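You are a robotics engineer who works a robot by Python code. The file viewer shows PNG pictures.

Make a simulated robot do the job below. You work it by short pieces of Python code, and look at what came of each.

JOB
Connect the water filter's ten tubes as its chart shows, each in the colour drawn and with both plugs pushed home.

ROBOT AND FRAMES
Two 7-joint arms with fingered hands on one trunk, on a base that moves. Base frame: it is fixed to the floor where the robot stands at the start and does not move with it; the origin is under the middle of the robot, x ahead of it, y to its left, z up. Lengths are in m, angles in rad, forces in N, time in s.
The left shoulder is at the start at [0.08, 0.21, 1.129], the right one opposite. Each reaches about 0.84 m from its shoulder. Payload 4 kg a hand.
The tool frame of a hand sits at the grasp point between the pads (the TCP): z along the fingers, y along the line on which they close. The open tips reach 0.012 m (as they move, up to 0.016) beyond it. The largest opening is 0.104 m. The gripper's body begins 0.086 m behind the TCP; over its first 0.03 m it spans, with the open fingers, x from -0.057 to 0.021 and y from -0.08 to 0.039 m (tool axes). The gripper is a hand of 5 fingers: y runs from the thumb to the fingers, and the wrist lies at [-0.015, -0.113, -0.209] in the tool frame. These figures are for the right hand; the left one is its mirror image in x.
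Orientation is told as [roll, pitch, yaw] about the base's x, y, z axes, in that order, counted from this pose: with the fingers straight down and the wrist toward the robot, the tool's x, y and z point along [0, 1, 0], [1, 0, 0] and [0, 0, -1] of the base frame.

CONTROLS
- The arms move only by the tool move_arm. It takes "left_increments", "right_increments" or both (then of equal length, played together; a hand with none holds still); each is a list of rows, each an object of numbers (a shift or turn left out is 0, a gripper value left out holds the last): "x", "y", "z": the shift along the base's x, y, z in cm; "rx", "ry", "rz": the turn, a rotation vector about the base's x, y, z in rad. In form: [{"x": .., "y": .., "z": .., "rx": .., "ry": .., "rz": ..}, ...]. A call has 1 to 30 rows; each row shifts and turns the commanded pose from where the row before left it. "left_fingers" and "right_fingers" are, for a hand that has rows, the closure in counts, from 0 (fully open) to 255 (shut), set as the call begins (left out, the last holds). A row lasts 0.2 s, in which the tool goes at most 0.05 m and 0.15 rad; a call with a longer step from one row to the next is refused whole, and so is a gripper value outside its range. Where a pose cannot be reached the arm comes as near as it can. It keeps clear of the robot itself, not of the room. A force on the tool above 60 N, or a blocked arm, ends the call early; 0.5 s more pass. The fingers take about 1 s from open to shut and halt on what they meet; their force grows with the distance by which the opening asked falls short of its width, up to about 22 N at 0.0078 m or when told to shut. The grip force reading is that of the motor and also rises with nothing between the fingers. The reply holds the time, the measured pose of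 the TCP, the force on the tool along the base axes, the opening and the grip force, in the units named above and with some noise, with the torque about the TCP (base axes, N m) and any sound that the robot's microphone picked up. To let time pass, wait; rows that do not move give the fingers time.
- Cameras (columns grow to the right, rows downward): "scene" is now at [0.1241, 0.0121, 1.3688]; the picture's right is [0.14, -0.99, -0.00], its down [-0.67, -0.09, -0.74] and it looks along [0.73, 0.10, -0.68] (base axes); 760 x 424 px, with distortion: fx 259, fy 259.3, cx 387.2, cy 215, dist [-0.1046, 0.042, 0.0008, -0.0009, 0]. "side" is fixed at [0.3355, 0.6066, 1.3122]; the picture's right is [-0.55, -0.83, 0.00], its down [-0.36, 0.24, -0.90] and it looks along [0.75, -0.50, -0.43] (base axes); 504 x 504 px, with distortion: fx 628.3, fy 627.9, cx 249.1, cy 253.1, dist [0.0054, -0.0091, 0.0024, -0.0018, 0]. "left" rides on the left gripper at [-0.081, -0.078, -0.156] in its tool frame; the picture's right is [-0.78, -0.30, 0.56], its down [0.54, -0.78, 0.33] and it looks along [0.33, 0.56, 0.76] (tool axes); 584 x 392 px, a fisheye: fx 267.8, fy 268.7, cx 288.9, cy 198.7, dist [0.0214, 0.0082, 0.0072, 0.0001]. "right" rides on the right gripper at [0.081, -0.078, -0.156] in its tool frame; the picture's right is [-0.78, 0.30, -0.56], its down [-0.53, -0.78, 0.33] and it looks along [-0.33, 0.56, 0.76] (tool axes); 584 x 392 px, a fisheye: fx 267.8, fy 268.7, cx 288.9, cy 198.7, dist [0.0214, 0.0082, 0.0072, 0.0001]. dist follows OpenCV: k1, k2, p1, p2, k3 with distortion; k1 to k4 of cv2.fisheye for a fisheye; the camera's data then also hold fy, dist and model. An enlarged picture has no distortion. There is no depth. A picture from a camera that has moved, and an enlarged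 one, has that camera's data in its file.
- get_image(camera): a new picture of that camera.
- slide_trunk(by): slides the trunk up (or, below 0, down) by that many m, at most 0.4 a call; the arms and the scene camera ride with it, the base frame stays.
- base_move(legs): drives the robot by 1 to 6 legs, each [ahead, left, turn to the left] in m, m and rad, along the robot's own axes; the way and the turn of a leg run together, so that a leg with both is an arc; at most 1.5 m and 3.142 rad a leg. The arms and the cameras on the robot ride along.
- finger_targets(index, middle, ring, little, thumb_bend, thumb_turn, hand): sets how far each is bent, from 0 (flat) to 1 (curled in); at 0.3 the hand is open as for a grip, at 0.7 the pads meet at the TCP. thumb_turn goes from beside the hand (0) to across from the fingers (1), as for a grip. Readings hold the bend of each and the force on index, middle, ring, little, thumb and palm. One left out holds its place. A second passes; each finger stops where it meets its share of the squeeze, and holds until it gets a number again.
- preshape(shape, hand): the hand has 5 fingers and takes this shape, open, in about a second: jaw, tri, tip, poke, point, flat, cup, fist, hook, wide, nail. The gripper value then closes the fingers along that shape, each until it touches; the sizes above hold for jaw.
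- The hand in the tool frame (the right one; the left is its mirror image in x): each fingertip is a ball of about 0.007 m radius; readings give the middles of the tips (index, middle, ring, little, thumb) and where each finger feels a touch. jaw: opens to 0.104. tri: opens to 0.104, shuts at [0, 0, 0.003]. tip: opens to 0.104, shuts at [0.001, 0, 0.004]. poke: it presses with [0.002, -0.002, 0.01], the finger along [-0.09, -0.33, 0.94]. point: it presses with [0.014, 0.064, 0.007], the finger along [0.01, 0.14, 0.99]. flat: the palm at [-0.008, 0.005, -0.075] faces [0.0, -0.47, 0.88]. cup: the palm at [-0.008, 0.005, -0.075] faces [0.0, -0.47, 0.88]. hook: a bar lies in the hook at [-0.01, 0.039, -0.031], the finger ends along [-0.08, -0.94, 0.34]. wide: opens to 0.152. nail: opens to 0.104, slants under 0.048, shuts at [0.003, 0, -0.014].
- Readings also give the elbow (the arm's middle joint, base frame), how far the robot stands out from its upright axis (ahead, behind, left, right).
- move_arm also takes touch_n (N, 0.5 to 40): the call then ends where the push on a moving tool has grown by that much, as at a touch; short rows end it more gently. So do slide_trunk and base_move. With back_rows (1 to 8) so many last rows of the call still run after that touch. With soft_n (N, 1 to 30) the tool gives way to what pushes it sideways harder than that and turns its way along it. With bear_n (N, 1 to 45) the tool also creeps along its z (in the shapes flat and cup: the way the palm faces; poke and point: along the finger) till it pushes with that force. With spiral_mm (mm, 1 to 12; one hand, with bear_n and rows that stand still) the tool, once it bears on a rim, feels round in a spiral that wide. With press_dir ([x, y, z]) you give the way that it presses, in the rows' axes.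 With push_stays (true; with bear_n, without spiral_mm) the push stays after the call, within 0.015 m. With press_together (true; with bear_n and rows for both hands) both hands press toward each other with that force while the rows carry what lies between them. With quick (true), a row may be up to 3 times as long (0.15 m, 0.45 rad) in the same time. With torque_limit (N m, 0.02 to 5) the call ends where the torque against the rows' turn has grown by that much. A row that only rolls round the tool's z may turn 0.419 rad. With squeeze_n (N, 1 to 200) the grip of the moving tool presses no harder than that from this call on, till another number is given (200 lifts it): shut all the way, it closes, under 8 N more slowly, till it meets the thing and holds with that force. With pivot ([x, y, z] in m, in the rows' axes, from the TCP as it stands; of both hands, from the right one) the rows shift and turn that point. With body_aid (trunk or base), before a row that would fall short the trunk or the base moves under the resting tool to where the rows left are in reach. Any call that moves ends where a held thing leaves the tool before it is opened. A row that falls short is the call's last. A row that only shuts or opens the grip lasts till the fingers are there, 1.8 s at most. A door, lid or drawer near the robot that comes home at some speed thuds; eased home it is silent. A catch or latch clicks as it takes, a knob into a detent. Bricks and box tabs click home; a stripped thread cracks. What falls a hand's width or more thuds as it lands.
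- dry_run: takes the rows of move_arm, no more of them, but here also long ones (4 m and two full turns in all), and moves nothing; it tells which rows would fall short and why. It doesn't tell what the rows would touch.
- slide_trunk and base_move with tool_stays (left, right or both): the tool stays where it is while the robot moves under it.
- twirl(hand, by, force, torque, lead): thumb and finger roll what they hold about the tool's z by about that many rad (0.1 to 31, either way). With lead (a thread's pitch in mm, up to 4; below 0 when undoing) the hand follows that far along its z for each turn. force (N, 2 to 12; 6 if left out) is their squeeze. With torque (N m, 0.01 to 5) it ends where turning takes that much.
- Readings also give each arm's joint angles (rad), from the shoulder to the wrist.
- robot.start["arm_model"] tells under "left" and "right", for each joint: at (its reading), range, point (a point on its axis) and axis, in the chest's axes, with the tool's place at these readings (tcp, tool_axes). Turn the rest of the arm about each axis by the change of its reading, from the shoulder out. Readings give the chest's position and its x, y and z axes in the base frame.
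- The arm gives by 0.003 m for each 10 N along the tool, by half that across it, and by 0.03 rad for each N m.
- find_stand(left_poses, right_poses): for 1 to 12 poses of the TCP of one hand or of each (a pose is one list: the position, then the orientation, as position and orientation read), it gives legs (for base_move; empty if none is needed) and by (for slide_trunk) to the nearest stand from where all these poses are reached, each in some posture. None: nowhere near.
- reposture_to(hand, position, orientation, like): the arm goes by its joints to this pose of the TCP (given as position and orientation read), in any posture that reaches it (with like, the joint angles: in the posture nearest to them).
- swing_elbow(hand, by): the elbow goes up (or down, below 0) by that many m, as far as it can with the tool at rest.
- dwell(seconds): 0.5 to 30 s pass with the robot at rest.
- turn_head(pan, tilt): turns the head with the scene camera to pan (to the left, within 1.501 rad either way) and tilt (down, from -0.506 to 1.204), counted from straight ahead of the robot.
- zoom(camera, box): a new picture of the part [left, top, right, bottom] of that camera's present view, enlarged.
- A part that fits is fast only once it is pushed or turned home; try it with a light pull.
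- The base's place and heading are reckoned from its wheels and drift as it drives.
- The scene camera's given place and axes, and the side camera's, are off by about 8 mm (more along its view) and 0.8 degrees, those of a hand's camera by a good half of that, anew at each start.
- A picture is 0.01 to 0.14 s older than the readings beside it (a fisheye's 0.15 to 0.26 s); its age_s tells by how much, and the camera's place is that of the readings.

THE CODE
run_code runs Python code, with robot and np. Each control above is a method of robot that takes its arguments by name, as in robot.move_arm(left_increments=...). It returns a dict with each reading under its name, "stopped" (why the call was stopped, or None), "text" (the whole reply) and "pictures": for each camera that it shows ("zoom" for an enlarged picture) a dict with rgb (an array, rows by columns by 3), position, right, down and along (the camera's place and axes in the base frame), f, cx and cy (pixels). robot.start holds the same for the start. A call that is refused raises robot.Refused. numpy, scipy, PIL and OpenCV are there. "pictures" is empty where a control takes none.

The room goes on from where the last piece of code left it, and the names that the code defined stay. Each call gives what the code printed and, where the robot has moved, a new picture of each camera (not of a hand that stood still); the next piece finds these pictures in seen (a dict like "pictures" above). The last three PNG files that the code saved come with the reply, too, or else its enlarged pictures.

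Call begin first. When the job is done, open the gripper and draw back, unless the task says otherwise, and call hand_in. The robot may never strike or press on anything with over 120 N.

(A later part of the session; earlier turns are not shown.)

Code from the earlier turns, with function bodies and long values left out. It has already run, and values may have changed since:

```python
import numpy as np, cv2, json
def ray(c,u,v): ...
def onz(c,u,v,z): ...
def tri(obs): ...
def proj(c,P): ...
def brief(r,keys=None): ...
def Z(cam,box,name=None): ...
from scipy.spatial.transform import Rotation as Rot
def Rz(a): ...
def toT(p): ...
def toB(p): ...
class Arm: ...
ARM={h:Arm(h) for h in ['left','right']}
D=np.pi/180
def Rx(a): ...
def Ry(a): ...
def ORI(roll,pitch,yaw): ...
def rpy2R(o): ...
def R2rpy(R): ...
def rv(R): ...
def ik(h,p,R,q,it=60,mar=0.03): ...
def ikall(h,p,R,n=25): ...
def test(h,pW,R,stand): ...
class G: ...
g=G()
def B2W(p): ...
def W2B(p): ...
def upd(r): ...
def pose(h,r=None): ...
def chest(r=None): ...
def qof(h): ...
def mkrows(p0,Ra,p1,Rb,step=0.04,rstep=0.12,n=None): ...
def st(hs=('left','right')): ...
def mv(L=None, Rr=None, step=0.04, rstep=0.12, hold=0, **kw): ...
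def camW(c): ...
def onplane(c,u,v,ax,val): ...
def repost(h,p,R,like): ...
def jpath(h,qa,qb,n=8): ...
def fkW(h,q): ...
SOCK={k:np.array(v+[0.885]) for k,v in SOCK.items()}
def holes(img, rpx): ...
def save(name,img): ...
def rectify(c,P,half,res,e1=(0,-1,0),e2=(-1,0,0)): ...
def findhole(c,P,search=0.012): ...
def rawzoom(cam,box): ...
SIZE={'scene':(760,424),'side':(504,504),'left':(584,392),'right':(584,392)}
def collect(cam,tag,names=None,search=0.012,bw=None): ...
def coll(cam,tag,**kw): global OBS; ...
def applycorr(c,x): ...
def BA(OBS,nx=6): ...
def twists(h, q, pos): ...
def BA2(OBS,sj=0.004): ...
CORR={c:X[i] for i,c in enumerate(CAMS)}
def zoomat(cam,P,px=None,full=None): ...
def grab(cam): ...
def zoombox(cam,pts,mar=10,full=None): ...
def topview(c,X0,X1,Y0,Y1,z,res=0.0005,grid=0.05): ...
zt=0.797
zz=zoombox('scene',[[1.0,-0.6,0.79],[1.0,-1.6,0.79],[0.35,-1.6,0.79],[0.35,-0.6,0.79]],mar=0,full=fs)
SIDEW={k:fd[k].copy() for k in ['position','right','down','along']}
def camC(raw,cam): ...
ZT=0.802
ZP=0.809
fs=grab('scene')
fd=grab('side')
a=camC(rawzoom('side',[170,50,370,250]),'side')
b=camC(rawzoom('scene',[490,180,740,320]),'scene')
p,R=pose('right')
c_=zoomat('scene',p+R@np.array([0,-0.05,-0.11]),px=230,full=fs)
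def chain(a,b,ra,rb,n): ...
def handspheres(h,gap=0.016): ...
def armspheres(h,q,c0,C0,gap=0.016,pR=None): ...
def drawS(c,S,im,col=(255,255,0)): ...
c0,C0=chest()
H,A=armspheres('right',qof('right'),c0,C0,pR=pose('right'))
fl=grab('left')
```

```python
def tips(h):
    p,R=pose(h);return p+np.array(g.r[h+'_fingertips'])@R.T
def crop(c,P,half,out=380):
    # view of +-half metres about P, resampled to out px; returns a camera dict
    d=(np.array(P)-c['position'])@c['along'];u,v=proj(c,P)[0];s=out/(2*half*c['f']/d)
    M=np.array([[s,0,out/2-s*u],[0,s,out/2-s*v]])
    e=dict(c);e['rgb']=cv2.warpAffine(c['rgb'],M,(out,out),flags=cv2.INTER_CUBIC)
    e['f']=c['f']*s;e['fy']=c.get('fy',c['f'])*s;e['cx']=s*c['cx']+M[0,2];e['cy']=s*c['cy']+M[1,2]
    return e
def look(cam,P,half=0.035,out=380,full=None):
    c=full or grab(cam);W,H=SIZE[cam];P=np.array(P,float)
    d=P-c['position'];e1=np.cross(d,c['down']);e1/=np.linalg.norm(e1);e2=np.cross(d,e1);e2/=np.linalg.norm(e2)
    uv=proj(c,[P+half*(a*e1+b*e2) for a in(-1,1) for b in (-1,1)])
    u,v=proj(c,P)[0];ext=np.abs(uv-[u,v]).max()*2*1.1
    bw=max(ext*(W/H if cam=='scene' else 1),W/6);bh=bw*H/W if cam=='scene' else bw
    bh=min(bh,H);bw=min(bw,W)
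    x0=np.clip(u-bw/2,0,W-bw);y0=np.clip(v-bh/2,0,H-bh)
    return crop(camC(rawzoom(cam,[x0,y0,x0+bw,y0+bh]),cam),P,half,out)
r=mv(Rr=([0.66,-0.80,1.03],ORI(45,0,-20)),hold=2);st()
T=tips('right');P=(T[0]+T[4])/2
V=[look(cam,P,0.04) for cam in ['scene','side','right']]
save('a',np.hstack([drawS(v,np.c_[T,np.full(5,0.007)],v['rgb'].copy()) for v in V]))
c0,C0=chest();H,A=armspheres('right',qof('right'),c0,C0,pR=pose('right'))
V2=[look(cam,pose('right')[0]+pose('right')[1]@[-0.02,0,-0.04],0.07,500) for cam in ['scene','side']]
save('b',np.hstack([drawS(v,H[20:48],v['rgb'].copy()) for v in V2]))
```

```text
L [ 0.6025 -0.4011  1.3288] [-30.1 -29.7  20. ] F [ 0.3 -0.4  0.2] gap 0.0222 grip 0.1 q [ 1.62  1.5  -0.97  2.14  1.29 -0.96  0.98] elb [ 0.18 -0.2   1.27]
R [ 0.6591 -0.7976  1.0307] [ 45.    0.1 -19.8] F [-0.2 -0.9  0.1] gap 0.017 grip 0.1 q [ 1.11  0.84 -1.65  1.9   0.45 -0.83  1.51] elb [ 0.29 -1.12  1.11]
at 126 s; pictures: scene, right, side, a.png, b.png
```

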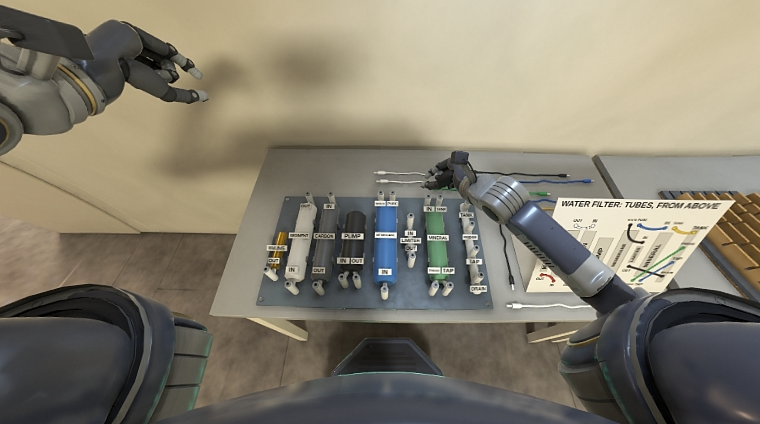

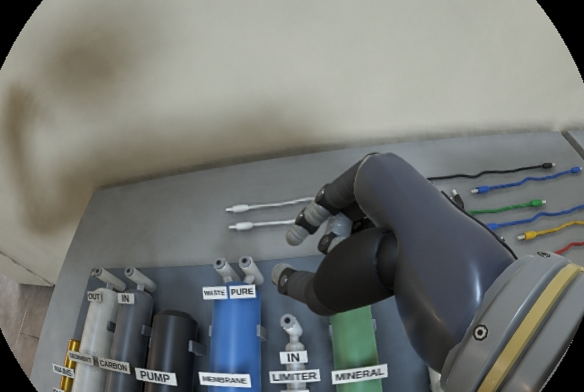

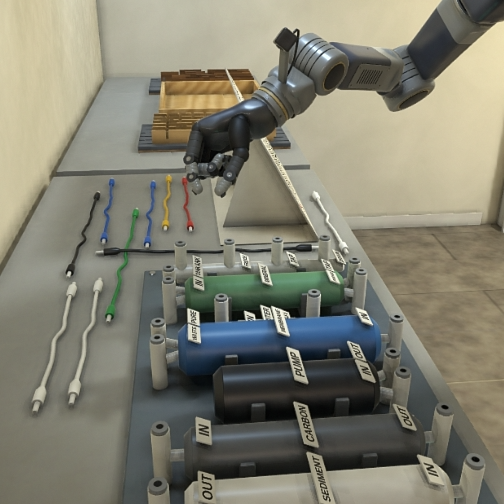

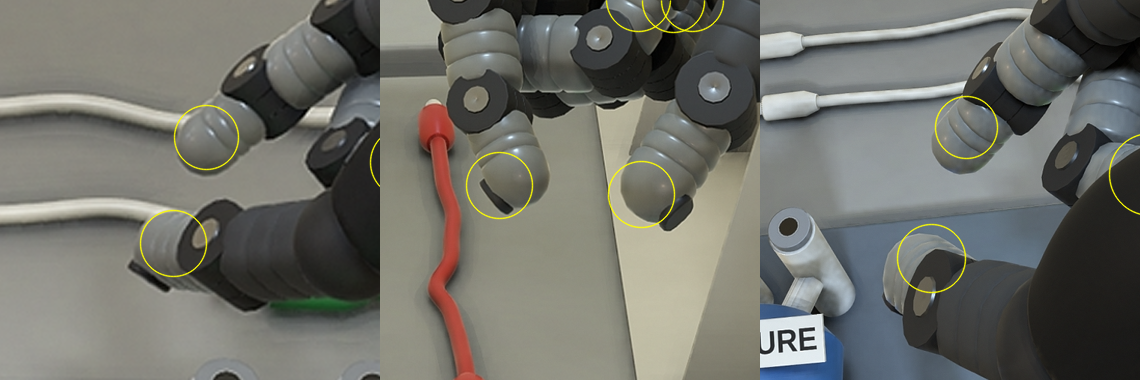

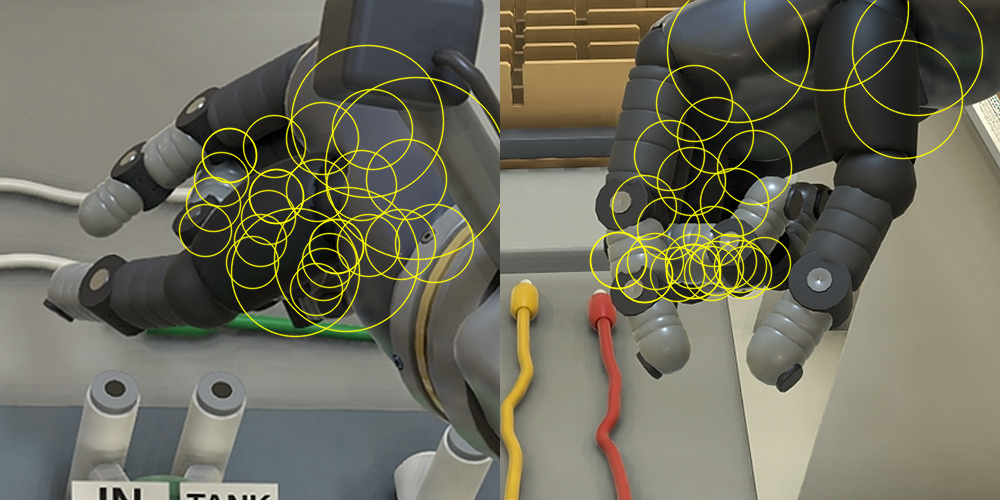

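```python
DONE={}
def sdbox(P,lo,hi):
    d=np.maximum(np.array(lo)-P,P-np.array(hi));return np.linalg.norm(np.maximum(d,0),axis=1)+np.minimum(d.max(1),0)
def sdseg(P,a,b):
    a=np.array(a);b=np.array(b);t=np.clip((P-a)@(b-a)/((b-a)@(b-a)),0,1);return np.linalg.norm(P-a-t[:,None]*(b-a),axis=1)
_cb=np.array([0.433,0,0.803]);_cu=np.array([0.5815-0.433,0,1.069-0.803]);_cl=np.linalg.norm(_cu);_cu/=_cl;_cn=np.array([_cu[2],0,-_cu[0]])
def envd(S,skip=()):
    P=S[:,:3];o={}
    o['table']=sdbox(P,[0.35,-2.6,0.70],[1.01,-0.2,ZT]);o['wall']=1.03-P[:,0]
    o['plate']=sdbox(P,[0.385,-0.995,0.7],[0.765,-0.34,0.81])
    o['cart']=sdbox(P,[0.45,-0.965,0.7],[0.70,-0.36,0.874])
    o['sock']=np.min([sdseg(P,[s[0],s[1],0.81],[s[0],s[1],0.876])-0.0105 for k,s in SOCK.items() if k not in skip],0)
    dn=[k for k in DONE if k not in skip]
    if dn: o['plug']=np.min([sdseg(P,SOCK[k],SOCK[k]+[0,0,0.026])-0.007 for k in dn],0)
    Q=np.c_[(P-_cb)@_cu,P[:,1],(P-_cb)@_cn]
    o['chart']=sdbox(Q,[0,-1.53,-0.003],[_cl,-1.102,0.005])
    fn=np.array([0.2,0,0.062]);fn/=np.linalg.norm(fn)
    d=np.c_[-Q[:,2],(P-[0.613,0,0.803])@fn,P[:,1]+1.18,-1.45-P[:,1],P[:,2]-1.01]
    o['fin']=np.maximum(d.max(1),np.linalg.norm(np.maximum(d[:,1:3],0),axis=1)*(d[:,1:3].max(1)>0)-1*(d[:,1:3].max(1)<=0))
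    return {k:v-S[:,3] for k,v in o.items()}
def clear(h,q,c0=None,C0=None,pR=None,gap=0.02,skip=(),n=3):
    if c0 is None: c0,C0=chest()
    H,A=armspheres(h,q,c0,C0,gap,pR);out=[]
    for nm,S in (('tips',H[[0,1,10,11]]),('hand',np.delete(H,[0,1,2,10,11,12],0)),('arm',A)):
        for k,v in envd(S,skip).items(): out.append((round(float(v.min()),3),nm,k))
    out=[o for o in sorted(out) if not(o[1]=='tips' and o[2]=='table')]
    return out[:n]
def sim(h,way,q=None,c0=None,C0=None,gap=0.03,skip=(),verbose=True):
    if c0 is None: c0,C0=chest()
    if q is None: q=qof(h);p,R=pose(h)
    else: p,R=ARM[h].fk(q)[:2];p=c0+C0@p;R=C0@R
    if isinstance(way,tuple): way=[way]
    for p1,R1 in way:
        p1=np.array(p1,float);w=rv(R1@R.T);n=max(2,int(max(np.linalg.norm(p1-p)/0.02,np.linalg.norm(w)/0.08)));worst={};allok=True
        for s in np.linspace(0,1,n+1)[1:]:
            pp=p+(p1-p)*s;RR=Rot.from_rotvec(w*s).as_matrix()@R
            q,ok=ik(h,C0.T@(pp-c0),C0.T@RR,q);allok&=ok
            for d,a_,b_ in clear(h,q,c0,C0,(pp,RR),gap,skip,6): worst[(a_,b_)]=min(worst.get((a_,b_),9),d)
        if verbose: print(h[0],p1.round(3),'ok' if allok else 'IKFAIL',q.round(2),'elb',(c0+C0@ARM[h].fk(q)[2][3]).round(2),[(k[0]+'-'+k[1],v) for k,v in sorted(worst.items(),key=lambda x:x[1])[:3]])
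        p,R=p1,R1
    return q
def reloc(search=0.012,names=None,apply=True):
    o=collect_s(search,names)
    A=np.array([x[0] for x in o])[:,:2];B=np.array([x[1] for x in o])[:,:2]
    for it in range(2):
        a0=A.mean(0);b0=B.mean(0);aa=A-a0;bb=B-b0
        th=np.arctan2((aa[:,0]*bb[:,1]-aa[:,1]*bb[:,0]).sum(),(aa*bb).sum());M=Rz(th)[:2,:2];t=b0-M@a0
        e=np.linalg.norm(A@M.T+t-B,axis=1);keep=e<max(0.001,2.5*np.median(e));A=A[keep];B=B[keep]
    print('reloc n',len(A),'shift mm',((b0-a0)*1000).round(1),'deg',round(th/D,2),'res',(e.mean()*1000).round(2))
    if apply: g.th-=th;g.t=np.r_[M@g.t[:2]+t,0]
def collect_s(search,names=None):
    fs=grab('scene');out=[]
    ks=[k for k in (names or SOCK) if k not in DONE]
    for grp in ([k for k in ks if SOCK[k][1]>-0.66],[k for k in ks if SOCK[k][1]<=-0.66]):
        if not grp: continue
        z=zoombox('scene',[SOCK[k] for k in grp],mar=18,full=fs)
        for k in grp:
            f=findhole(z,SOCK[k],search)
            if f and f[2]>0.9 and 0.003<f[3]<0.0041: out.append((f[0],SOCK[k]))
    return out
r=mv(Rr=([0.55,-0.92,1.20],ORI(35,0,-20)))
r=upd(robot.base_move(legs=[[0.085,0.0,0]]));brief(r,['stopped','robot x, y, heading'])
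r=upd(robot.turn_head(pan=0,tilt=1.0))
reloc(0.016);reloc(0.005);st();print(chest()[0])
c0,C0=chest()
for dz in (0,-0.08):
    print(dz)
    sim('left',[([0.78,-0.55,1.1],ORI(0,0,0)),([0.877,-0.671,0.90],ORI(40,0,0)),([0.877,-0.671,0.812],ORI(40,0,0))],q=qof('left'),c0=c0+[0,0,dz],C0=C0)
save('a',np.zeros((8,8,3),np.uint8))
```

```text
stopped None
  robot x, y, heading [0.7261, -0.1221, 1.115]
reloc n 18 shift mm [-0.4 -0.9] deg -0.06 res 0.14
reloc n 18 shift mm [ 0. -0.] deg -0.01 res 0.16
L [ 0.6863 -0.4004  1.3293] [-30.2 -29.7  19.9] F [ 0.3 -0.2 -0.6] gap 0.0222 grip 0.1 q [ 1.62  1.51 -0.97  2.13  1.29 -0.96  0.98] elb [ 0.26 -0.2   1.28]
R [ 0.6339 -0.92    1.2003] [ 35.   -0.2 -20.1] F [ 0.5 -0.3  1. ] gap 0.017 grip 0.1 q [ 1.52  1.37 -1.18  2.29  1.32 -1.22  1.3 ] elb [ 0.3  -1.2   1.24]
[ 0.2181 -0.7042  1.3073]
0
l [ 0.78 -0.55  1.1 ] ok [ 0.71  1.6  -1.6   1.66  1.05 -1.19  1.06] elb [ 0.51 -0.28  1.32] [('hand-wall', 0.208), ('tips-sock', 0.209), ('tips-wall', 0.219)]
l [ 0.877 -0.671  0.9  ] IKFAIL [-0.54  1.17 -1.89  0.06  0.85 -1.11  0.82] elb [ 0.54 -0.62  1.2 ] [('hand-sock', 0.084), ('hand-table', 0.099), ('tips-sock', 0.104)]
l [ 0.877 -0.671  0.812] IKFAIL [-0.52  1.04 -1.89  0.06  0.76 -0.96  0.96] elb [ 0.53 -0.61  1.16] [('hand-table', 0.011), ('hand-sock', 0.039), ('hand-plate', 0.05)]
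-0.08
l [ 0.78 -0.55  1.1 ] ok [ 0.72  1.79 -1.48  1.62  1.27 -1.26  0.99] elb [ 0.5  -0.28  1.29] [('hand-wall', 0.208), ('tips-sock', 0.209), ('tips-wall', 0.219)]
l [ 0.877 -0.671  0.9  ] ok [-0.38  1.37 -1.99  0.41  0.93 -1.29  0.85] elb [ 0.58 -0.59  1.18] [('hand-sock', 0.084), ('hand-table', 0.099), ('tips-sock', 0.104)]
l [ 0.877 -0.671  0.812] IKFAIL [-0.54  1.16 -1.98  0.06  0.93 -1.09  0.83] elb [ 0.54 -0.62  1.12] [('hand-table', 0.011), ('hand-sock', 0.039), ('arm-sock', 0.039)]
at 130 s; pictures: scene, right, left, side, a.png
```

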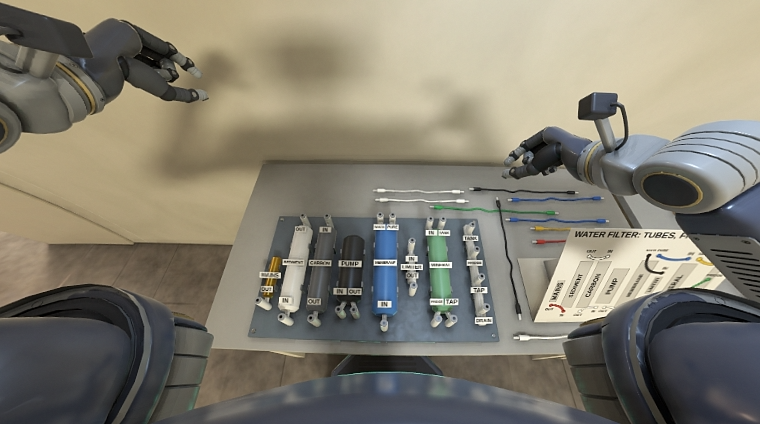

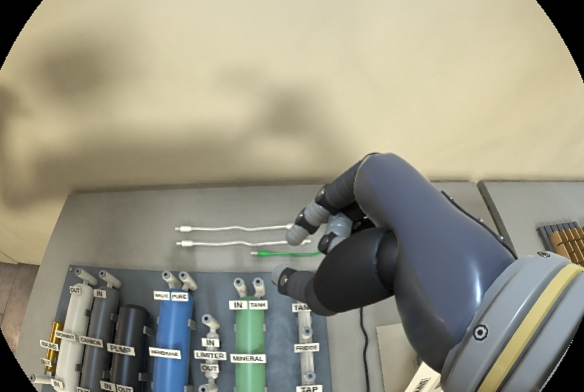

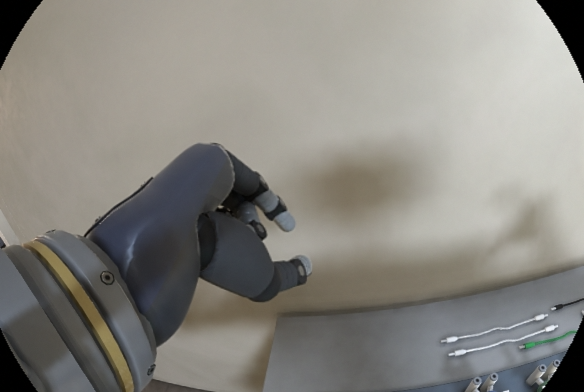

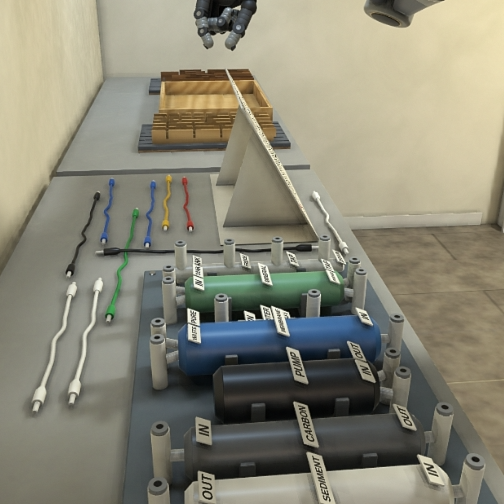

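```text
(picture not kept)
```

```python
for dz in (0,-0.06,-0.1):
    print(dz)
    sim('right',[([0.78,-0.92,1.1],ORI(0,0,0)),([0.877,-0.948,0.90],ORI(-43,0,0)),([0.877,-0.948,0.812],ORI(-43,0,0))],q=qof('right'),c0=c0+[0,0,dz],C0=C0)
```

```text
0
r [ 0.78 -0.92  1.1 ] ok [ 0.9   1.53 -1.53  1.68  1.06 -1.16  0.87] elb [ 0.47 -1.16  1.3 ] [('arm-chart', 0.17), ('hand-chart', 0.183), ('arm-fin', 0.188)]
r [ 0.877 -0.948  0.9  ] ok [ 0.21  1.23 -2.    0.8   0.53 -1.14  0.94] elb [ 0.57 -0.99  1.22] [('hand-sock', 0.084), ('hand-cart', 0.099), ('hand-table', 0.099)]
r [ 0.877 -0.948  0.812] ok [ 0.01  1.03 -1.99  0.38  0.52 -0.92  0.98] elb [ 0.56 -0.93  1.16] [('hand-table', 0.011), ('arm-sock', 0.027), ('hand-sock', 0.037)]
-0.06
r [ 0.78 -0.92  1.1 ] ok [ 0.89  1.65 -1.42  1.66  1.21 -1.25  0.82] elb [ 0.47 -1.16  1.27] [('arm-chart', 0.144), ('hand-chart', 0.149), ('arm-fin', 0.16)]
r [ 0.877 -0.948  0.9  ] ok [ 0.27  1.38 -2.    0.97  0.62 -1.23  0.9 ] elb [ 0.58 -1.01  1.2 ] [('arm-chart', 0.076), ('hand-sock', 0.084), ('hand-cart', 0.099)]
r [ 0.877 -0.948  0.812] ok [ 0.16  1.19 -2.04  0.7   0.55 -1.07  0.98] elb [ 0.57 -0.97  1.14] [('hand-table', 0.011), ('arm-sock', 0.027), ('hand-sock', 0.037)]
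-0.1
r [ 0.78 -0.92  1.1 ] ok [ 0.88  1.73 -1.35  1.62  1.29 -1.31  0.79] elb [ 0.47 -1.15  1.25] [('arm-chart', 0.127), ('hand-chart', 0.128), ('arm-fin', 0.138)]
r [ 0.877 -0.948  0.9  ] ok [ 0.3   1.47 -1.98  1.05  0.68 -1.27  0.87] elb [ 0.58 -1.02  1.18] [('arm-chart', 0.059), ('hand-sock', 0.084), ('hand-cart', 0.099)]
r [ 0.877 -0.948  0.812] ok [ 0.22  1.28 -2.05  0.84  0.59 -1.14  0.96] elb [ 0.58 -0.99  1.13] [('hand-table', 0.011), ('arm-sock', 0.027), ('hand-sock', 0.037)]
at 130 s; pictures: none, as the robot has not moved
```

```python
def go(h,way,lim=0.008,seg=5,step=0.04,rstep=0.12,skip=(),**kw):
    if isinstance(way,tuple): way=[way]
    for p1,R1 in way:
        p,R=pose(h);p1=p if p1 is None else np.array(p1,float);R1=R if R1 is None else R1
        rows=mkrows(p,R,p1,R1,step,rstep);n=len(rows);w=rv(R1@R.T)
        for i in range(0,n,seg):
            c0,C0=chest();q=qof(h);gap=g.r[h+'_finger_gap']
            for j in range(i,min(n,i+seg)):
                s=(j+1)/n;pp=p+(p1-p)*s;RR=Rot.from_rotvec(w*s).as_matrix()@R
                q,ok=ik(h,C0.T@(pp-c0),C0.T@RR,q,mar=0.0);cl=[c for c in clear(h,q,c0,C0,(pp,RR),gap,skip,6) if c[0]<(lim if c[1]!='arm' else max(lim,0.012))]
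                o='left' if h=='right' else 'right'
                if cl: print('REFUSE',h,pp.round(3),cl);return False
                if not ok: print('ik warn',pp.round(3))
            r=upd(robot.move_arm(**{h+'_increments':rows[i:i+seg]},**kw))
            if r['stopped']: print('STOP',r['stopped']);return False
        e=np.linalg.norm(pose(h)[0]-p1)
        if e>0.006: print('SHORT',h,round(e,3),r['text'][:300]);return False
    return True
def rel(h,d=(0,0,0),w=(0,0,0),n=None,step=0.02,hold=0,**kw):
    rows=mkrows(np.zeros(3),np.eye(3),np.array(d,float),Rot.from_rotvec(w).as_matrix(),step,0.1,n)+[{}]*hold
    r=upd(robot.move_arm(**{h+'_increments':rows},**kw))
    if r['stopped']: print('STOP',r['stopped'])
    return r
def fing(h,c,**kw): return upd(robot.move_arm(**{h+'_increments':[{}],h+'_fingers':int(c)},**kw))
def cnt(gap): return int(round(255*(1-gap/0.104)))
def tiny(): save('a',np.zeros((2,2,3),np.uint8))
r=upd(robot.slide_trunk(by=-0.06))
fing('right',182)
go('right',[([0.78,-0.92,1.1],ORI(0,0,0)),([0.877,-0.948,0.86],ORI(-43,0,0))]);st('right');print(clear('right',qof('right')))
T=tips('right');print(T[[0,4]])
P=np.array([0.877,-0.948,0.83])
V=[look(cam,P,0.05) for cam in ['scene','side','right']]
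save('a',np.hstack([drawS(v,np.c_[T,np.full(5,0.007)][[0,4]],v['rgb'].copy()) for v in V]))
```

```text
R [ 0.8759 -0.95    0.8616] [-42.7   0.1   0.4] F [-0.4 -0.3  0. ] gap 0.0299 grip 0.1 q [ 0.26  1.28 -1.98  0.9   0.53 -1.18  0.92] elb [ 0.57 -1.    1.17]
[(0.06, 'hand', 'sock'), (0.061, 'arm', 'chart'), (0.062, 'hand', 'table')]
[[ 0.8965 -0.9516  0.858 ]
 [ 0.853  -0.9526  0.8592]]
at 137 s; pictures: scene, right, left, side, a.png
```

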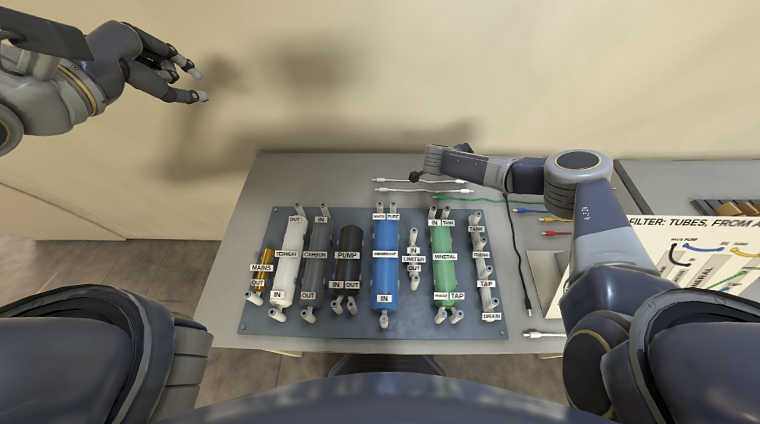

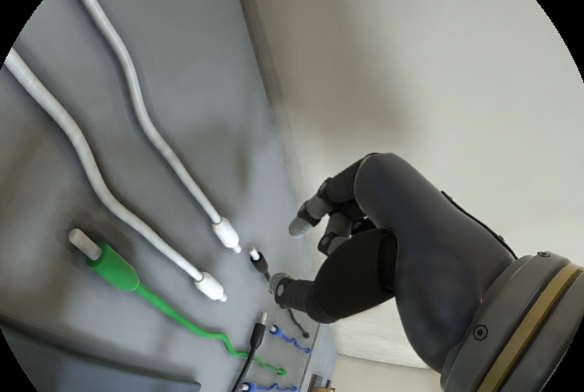

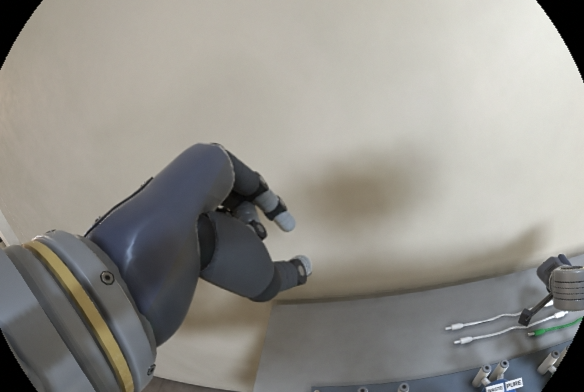

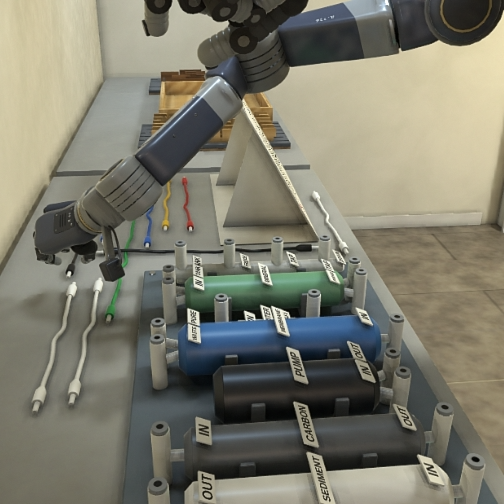

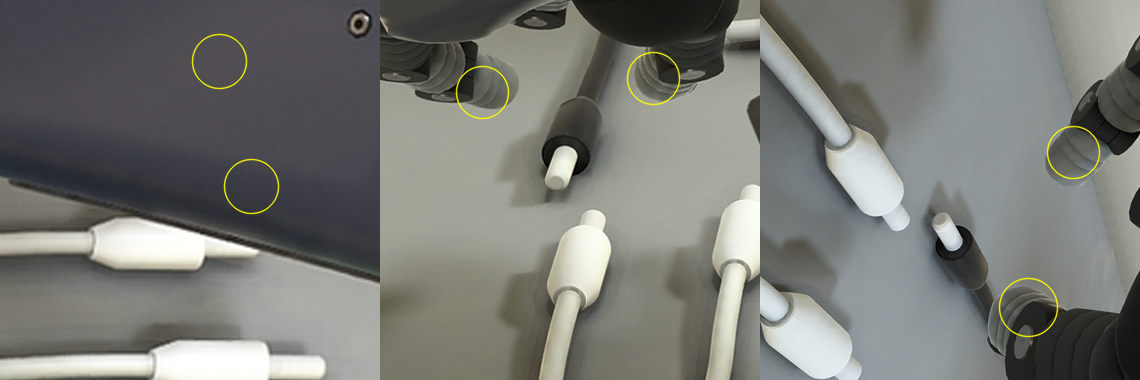

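```python
sh=onz(V[0],204,252,ZP);cn=onz(V[0],90,243,ZP);print(sh,cn)
ax=(sh-cn)/np.linalg.norm(sh-cn);G=sh-ax*0.013;print(G)
PIN=np.array([0,-0.003,0.0035])   # pinch centre in tool frame
def tcpfor(G,R): return np.array(G)-R@PIN
R=ORI(-43,0,0)
go('right',(tcpfor(G+[0,0,0.012],R),R));st('right')
r=rel('right',[0,0,-0.018],n=9,touch_n=2.5);st('right');print(r['text'][:400]);print(r['right_finger forces'],tips('right')[[0,4]])
V=[look(cam,G,0.035) for cam in ['side','right']]
save('a',np.hstack([v['rgb'] for v in V]))
```

```text
[ 0.8735 -0.9565  0.809 ] [ 0.8763 -0.9263  0.809 ]
[ 0.8747 -0.9435  0.809 ]
R [ 0.8793 -0.9418  0.8249] [-43.   -0.1  -0.2] F [-0.3 -0.1  0.1] gap 0.0299 grip 0.1 q [ 0.18  1.21 -2.01  0.75  0.54 -1.12  0.96] elb [ 0.57 -0.98  1.15]
STOP stopped in row 8 (right hand): the force on the tool changed by as much as was asked; the commanded pose now lies on the row's line, as far along as the tool got
R [ 0.8784 -0.9395  0.8116] [-43.   -0.2  -0.2] F [ 0.8 -0.   0.7] gap 0.0312 grip 0.0 q [ 0.15  1.18 -2.    0.7   0.52 -1.1   0.97] elb [ 0.57 -0.97  1.14]
STOPPED stopped in row 8 (right hand): the force on the tool changed by as much as was asked; the commanded pose now lies on the row's line, as far along as the tool got
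time_s: 140.0
left_position: [0.663, 0.4379, 1.2684]
left_orientation: [-0.527, -0.518, 1.458]
left_wrist_force: [-0.1, 0.3, 0.2]
left_torque: [0.03, 0.0, 0.01]
left_finger_gap: 0.0222
left_grip_force: 0.0
left_shape: tip
left_bend: [0.61, 0.93, 0.95, 0.96, 0.61, 1.0]
left_finger forces: [0.2, 0.0, 0.0, 0.0, 0.0, 0.1]
left_fingertips: [[-0.0005, 0.0187, 0.0034], [0.009, -0.0037, -0.0471], [0.0246,
[0.3, 0.0, 0.0, 0.1, 0.5, 0.1] [[ 0.9005 -0.9427  0.8085]
 [ 0.8555 -0.9418  0.8091]]
at 140 s; pictures: scene, right, side, a.png
```

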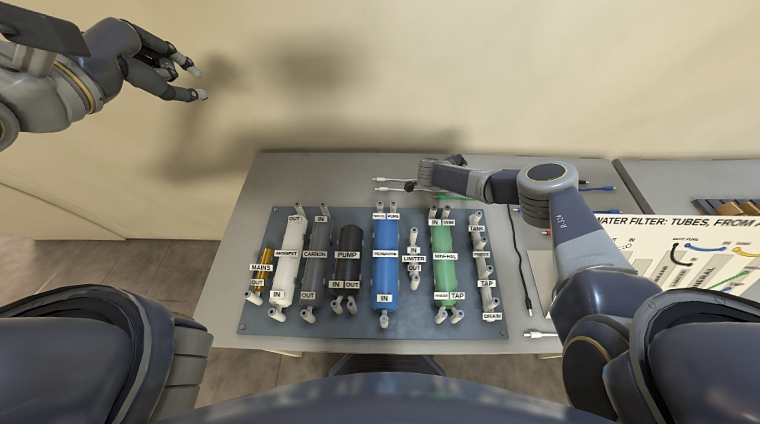

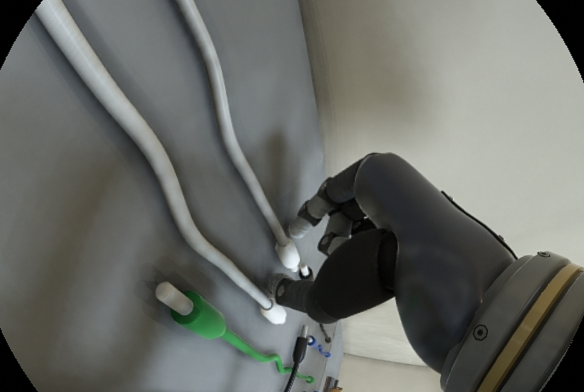

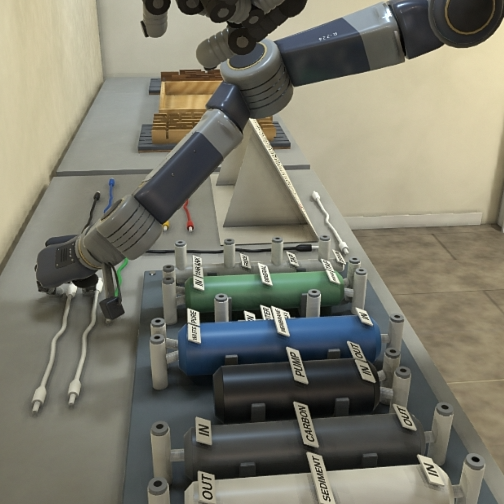

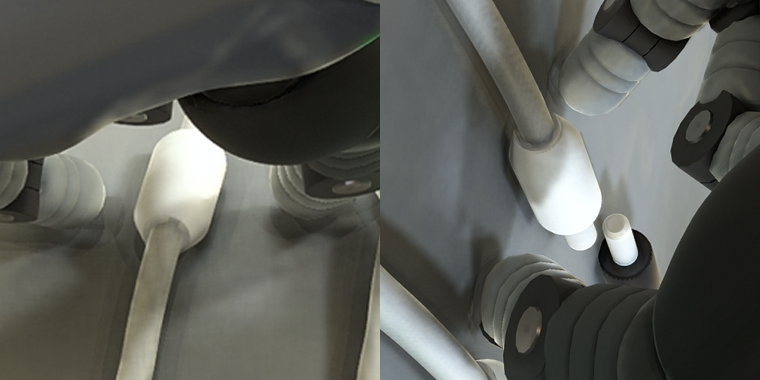

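```python
r=fing('right',255);st('right');print(r['right_finger forces'],r['right_fingertips'],[ (k,v) for k,v in r.items() if 'touch' in k or 'feel' in k])
print(r['text'][r['text'].find('right_position'):])
def own(h,half=0.035,out=380):
    p,R=pose(h);return look(h,p+R@PIN,half,out)
v1=own('right')
r=rel('right',[0,0,0.04],n=5,hold=2);st('right')
v2=own('right')
save('a',np.hstack([v1['rgb'],v2['rgb']]))
```

```text
R [ 0.8781 -0.9406  0.8115] [-43.   -0.2  -0.2] F [ 0.6 -0.1  0.3] gap 0.0106 grip 9.9 q [ 0.16  1.18 -2.01  0.71  0.52 -1.1   0.97] elb [ 0.57 -0.98  1.14]
[10.1, 0.0, 0.0, 0.1, 10.1, 0.1] [[0.0009, 0.0106, 0.0035], [-0.0085, -0.0026, -0.0488], [-0.0251, -0.0068, -0.0564], [-0.0378, -0.0083, -0.0631], [0.0005, -0.012, 0.0028]] [('right_touch', [[0.0004, 0.006, 0.0035], None, None, None, [0.0002, -0.0073, 0.0031]])]
right_position: [1.2321, 0.3694, 0.8115]
right_orientation: [-0.75, -0.003, 1.107]
right_wrist_force: [0.4, 0.5, 0.3]
right_mean force: [-0.1, 0.25, 1.02]
right_torque: [-0.01, -0.01, 0.04]
right_finger_gap: 0.0106
right_grip_force: 9.9
right_shape: tip
right_bend: [0.67, 0.94, 0.96, 0.97, 0.66, 1.0]
right_finger forces: [10.1, 0.0, 0.0, 0.1, 10.1, 0.1]
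right_fingertips: [[0.0009, 0.0106, 0.0035], [-0.0085, -0.0026, -0.0488], [-0.0251, -0.0068, -0.0564], [-0.0378, -0.0083, -0.0631], [0.0005, -0.012, 0.0028]]
right_touch: [[0.0004, 0.006, 0.0035], -, -, -, [0.0002, -0.0073, 0.0031]]
right_joint angles: [0.157, 1.182, -2.007, 0.714, 0.522, -1.101, 0.974]
right_elbow: [1.127, 0.0764, 1.1368]
right joints allow a turn about the tool's z of: [0.524, -1.222]
trunk travel left (down, up): [-0.621, 0.219]
robot x, y, heading: [0.7259, -0.1223, 1.115]
stands out: [0.704, 0.27, 0.571, 0.345]
chest position: [0.7279, -0.1164, 1.2458]
chest axes: [[0.4394, 0.8983, -0.0025], [-0.8983, 0.4394, -0.0008], [0.0004, 0.0026, 1.0]]
head pan, tilt: [0.0, 1.0]
R [ 0.8784 -0.9407  0.8514] [-43.   -0.1  -0.2] F [-0.2 -0.1  0.4] gap 0.0099 grip 10.1 q [ 0.22  1.26 -1.97  0.85  0.53 -1.18  0.94] elb [ 0.57 -0.99  1.16]
at 143 s; pictures: scene, right, side, a.png
```

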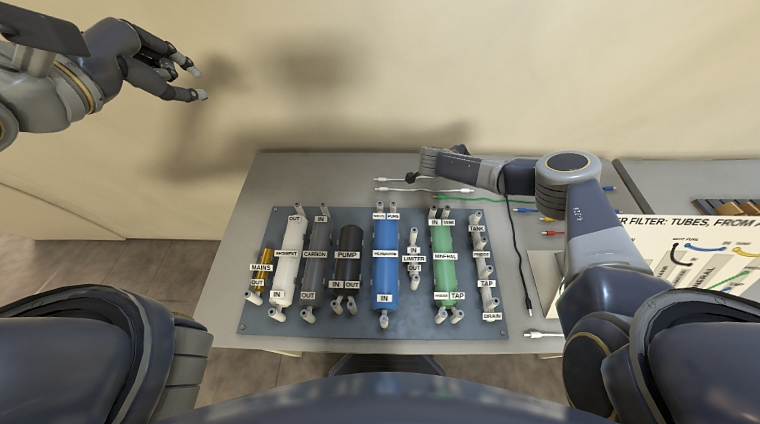

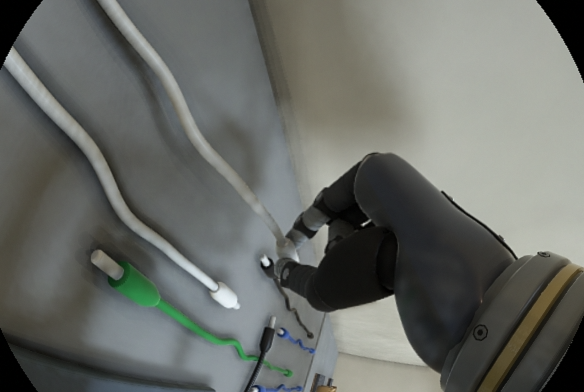

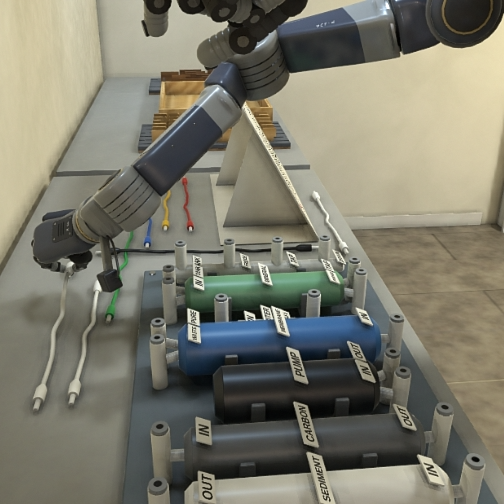

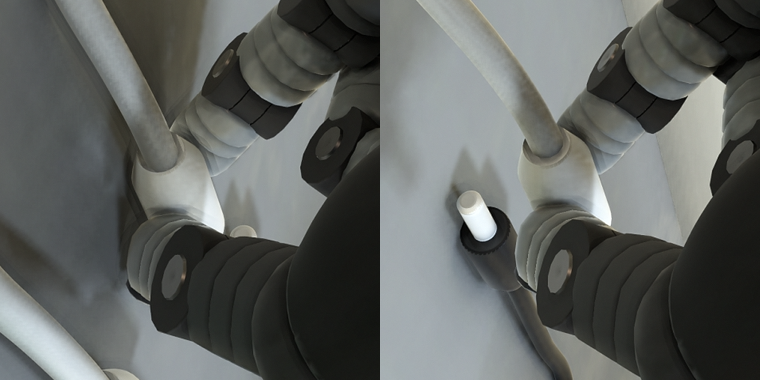

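```python
go('right',([0.87,-0.90,1.0],ORI(-43,0,0)),step=0.02);r=upd(robot.dwell(seconds=1));st('right')
v3=own('right')
p,R=pose('right')
s1=zoombox('scene',[p+[0.05,-0.05,0.05],[0.85,-0.6,0.8]]);s2=zoombox('side',[p+[0.05,0,0.05],[0.8,-0.6,0.8],[0.95,-0.6,0.8]])
save('a',np.hstack([v2['rgb'],v3['rgb']]));save('b',s1['rgb']);save('c',s2['rgb'])
```

```text
R [ 0.8701 -0.9016  0.9995] [-43.   -0.1  -0.2] F [-0.9 -0.8  0.4] gap 0.0099 grip 9.5 q [ 0.25  1.52 -1.83  1.12  0.68 -1.45  0.81] elb [ 0.58 -1.01  1.24]
at 147 s; pictures: scene, right, side, a.png, b.png, c.png
```

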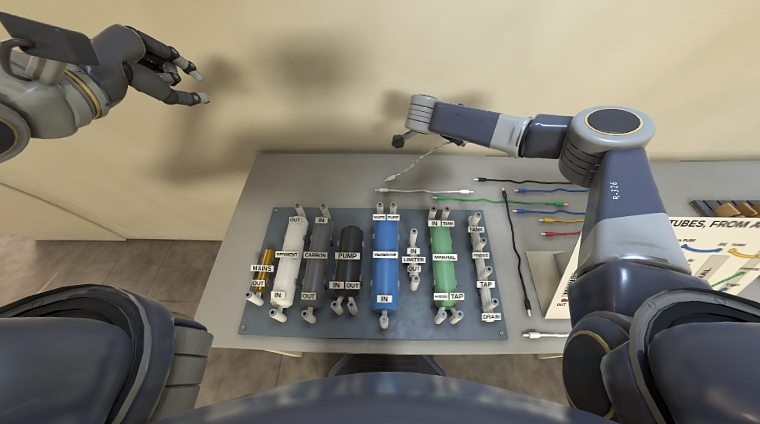

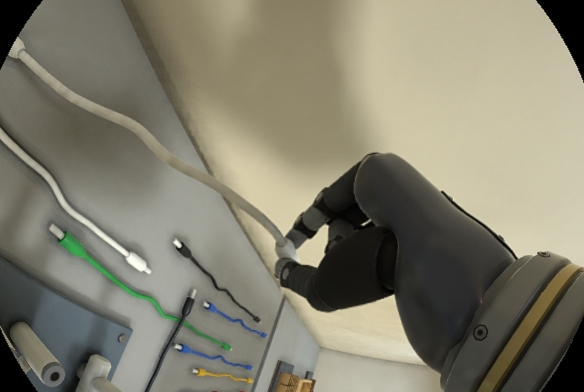

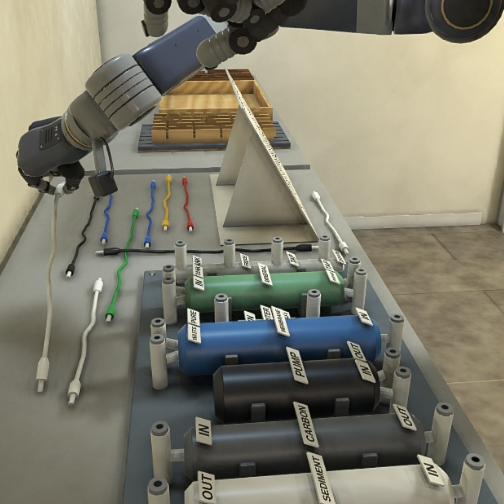

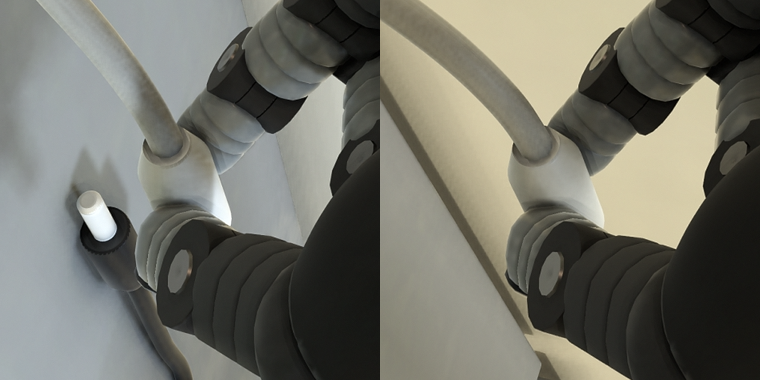

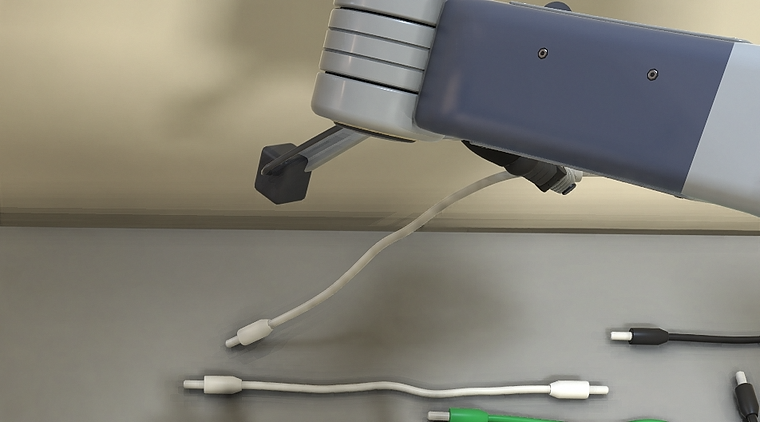

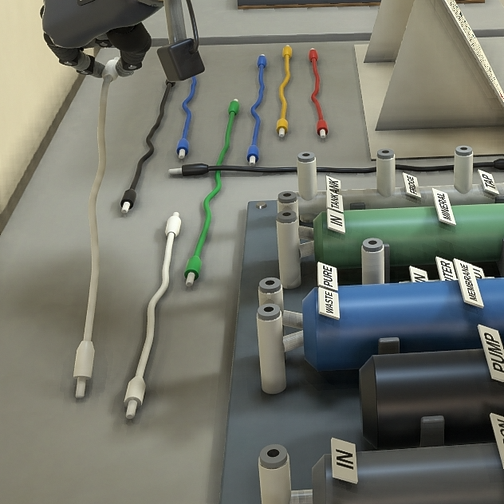

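```python
go('right',[([0.84,-0.88,1.12],ORI(-20,0,0)),([0.74,-0.80,1.12],ORI(20,0,0)),([0.70,-0.75,1.08],ORI(47,0,0))],step=0.02,rstep=0.06);r=upd(robot.dwell(seconds=2));st('right')
v4=own('right')
p,R=pose('right')
V=[look(cam,p+R@PIN+[0,0,-0.005],0.035) for cam in ['scene','side']]
s1=zoombox('scene',[p+[0.05,-0.05,0.1],p+[-0.05,0.25,-0.2]]);s2=zoombox('side',[p+[0.1,0,0.12],p+[-0.1,0.2,-0.2]])
save('a',np.hstack([V[0]['rgb'],V[1]['rgb'],v4['rgb']]));save('b',s1['rgb']);save('c',s2['rgb'])
```

```text
R [ 0.7022 -0.7503  1.0785] [46.8 -0.1  0.2] F [-0.2 -0.2 -0.6] gap 0.0107 grip 10.0 q [ 0.94  0.92 -1.26  2.    0.99 -1.07  1.1 ] elb [ 0.42 -1.11  1.06]
at 159 s; pictures: scene, right, side, a.png, b.png, c.png
```

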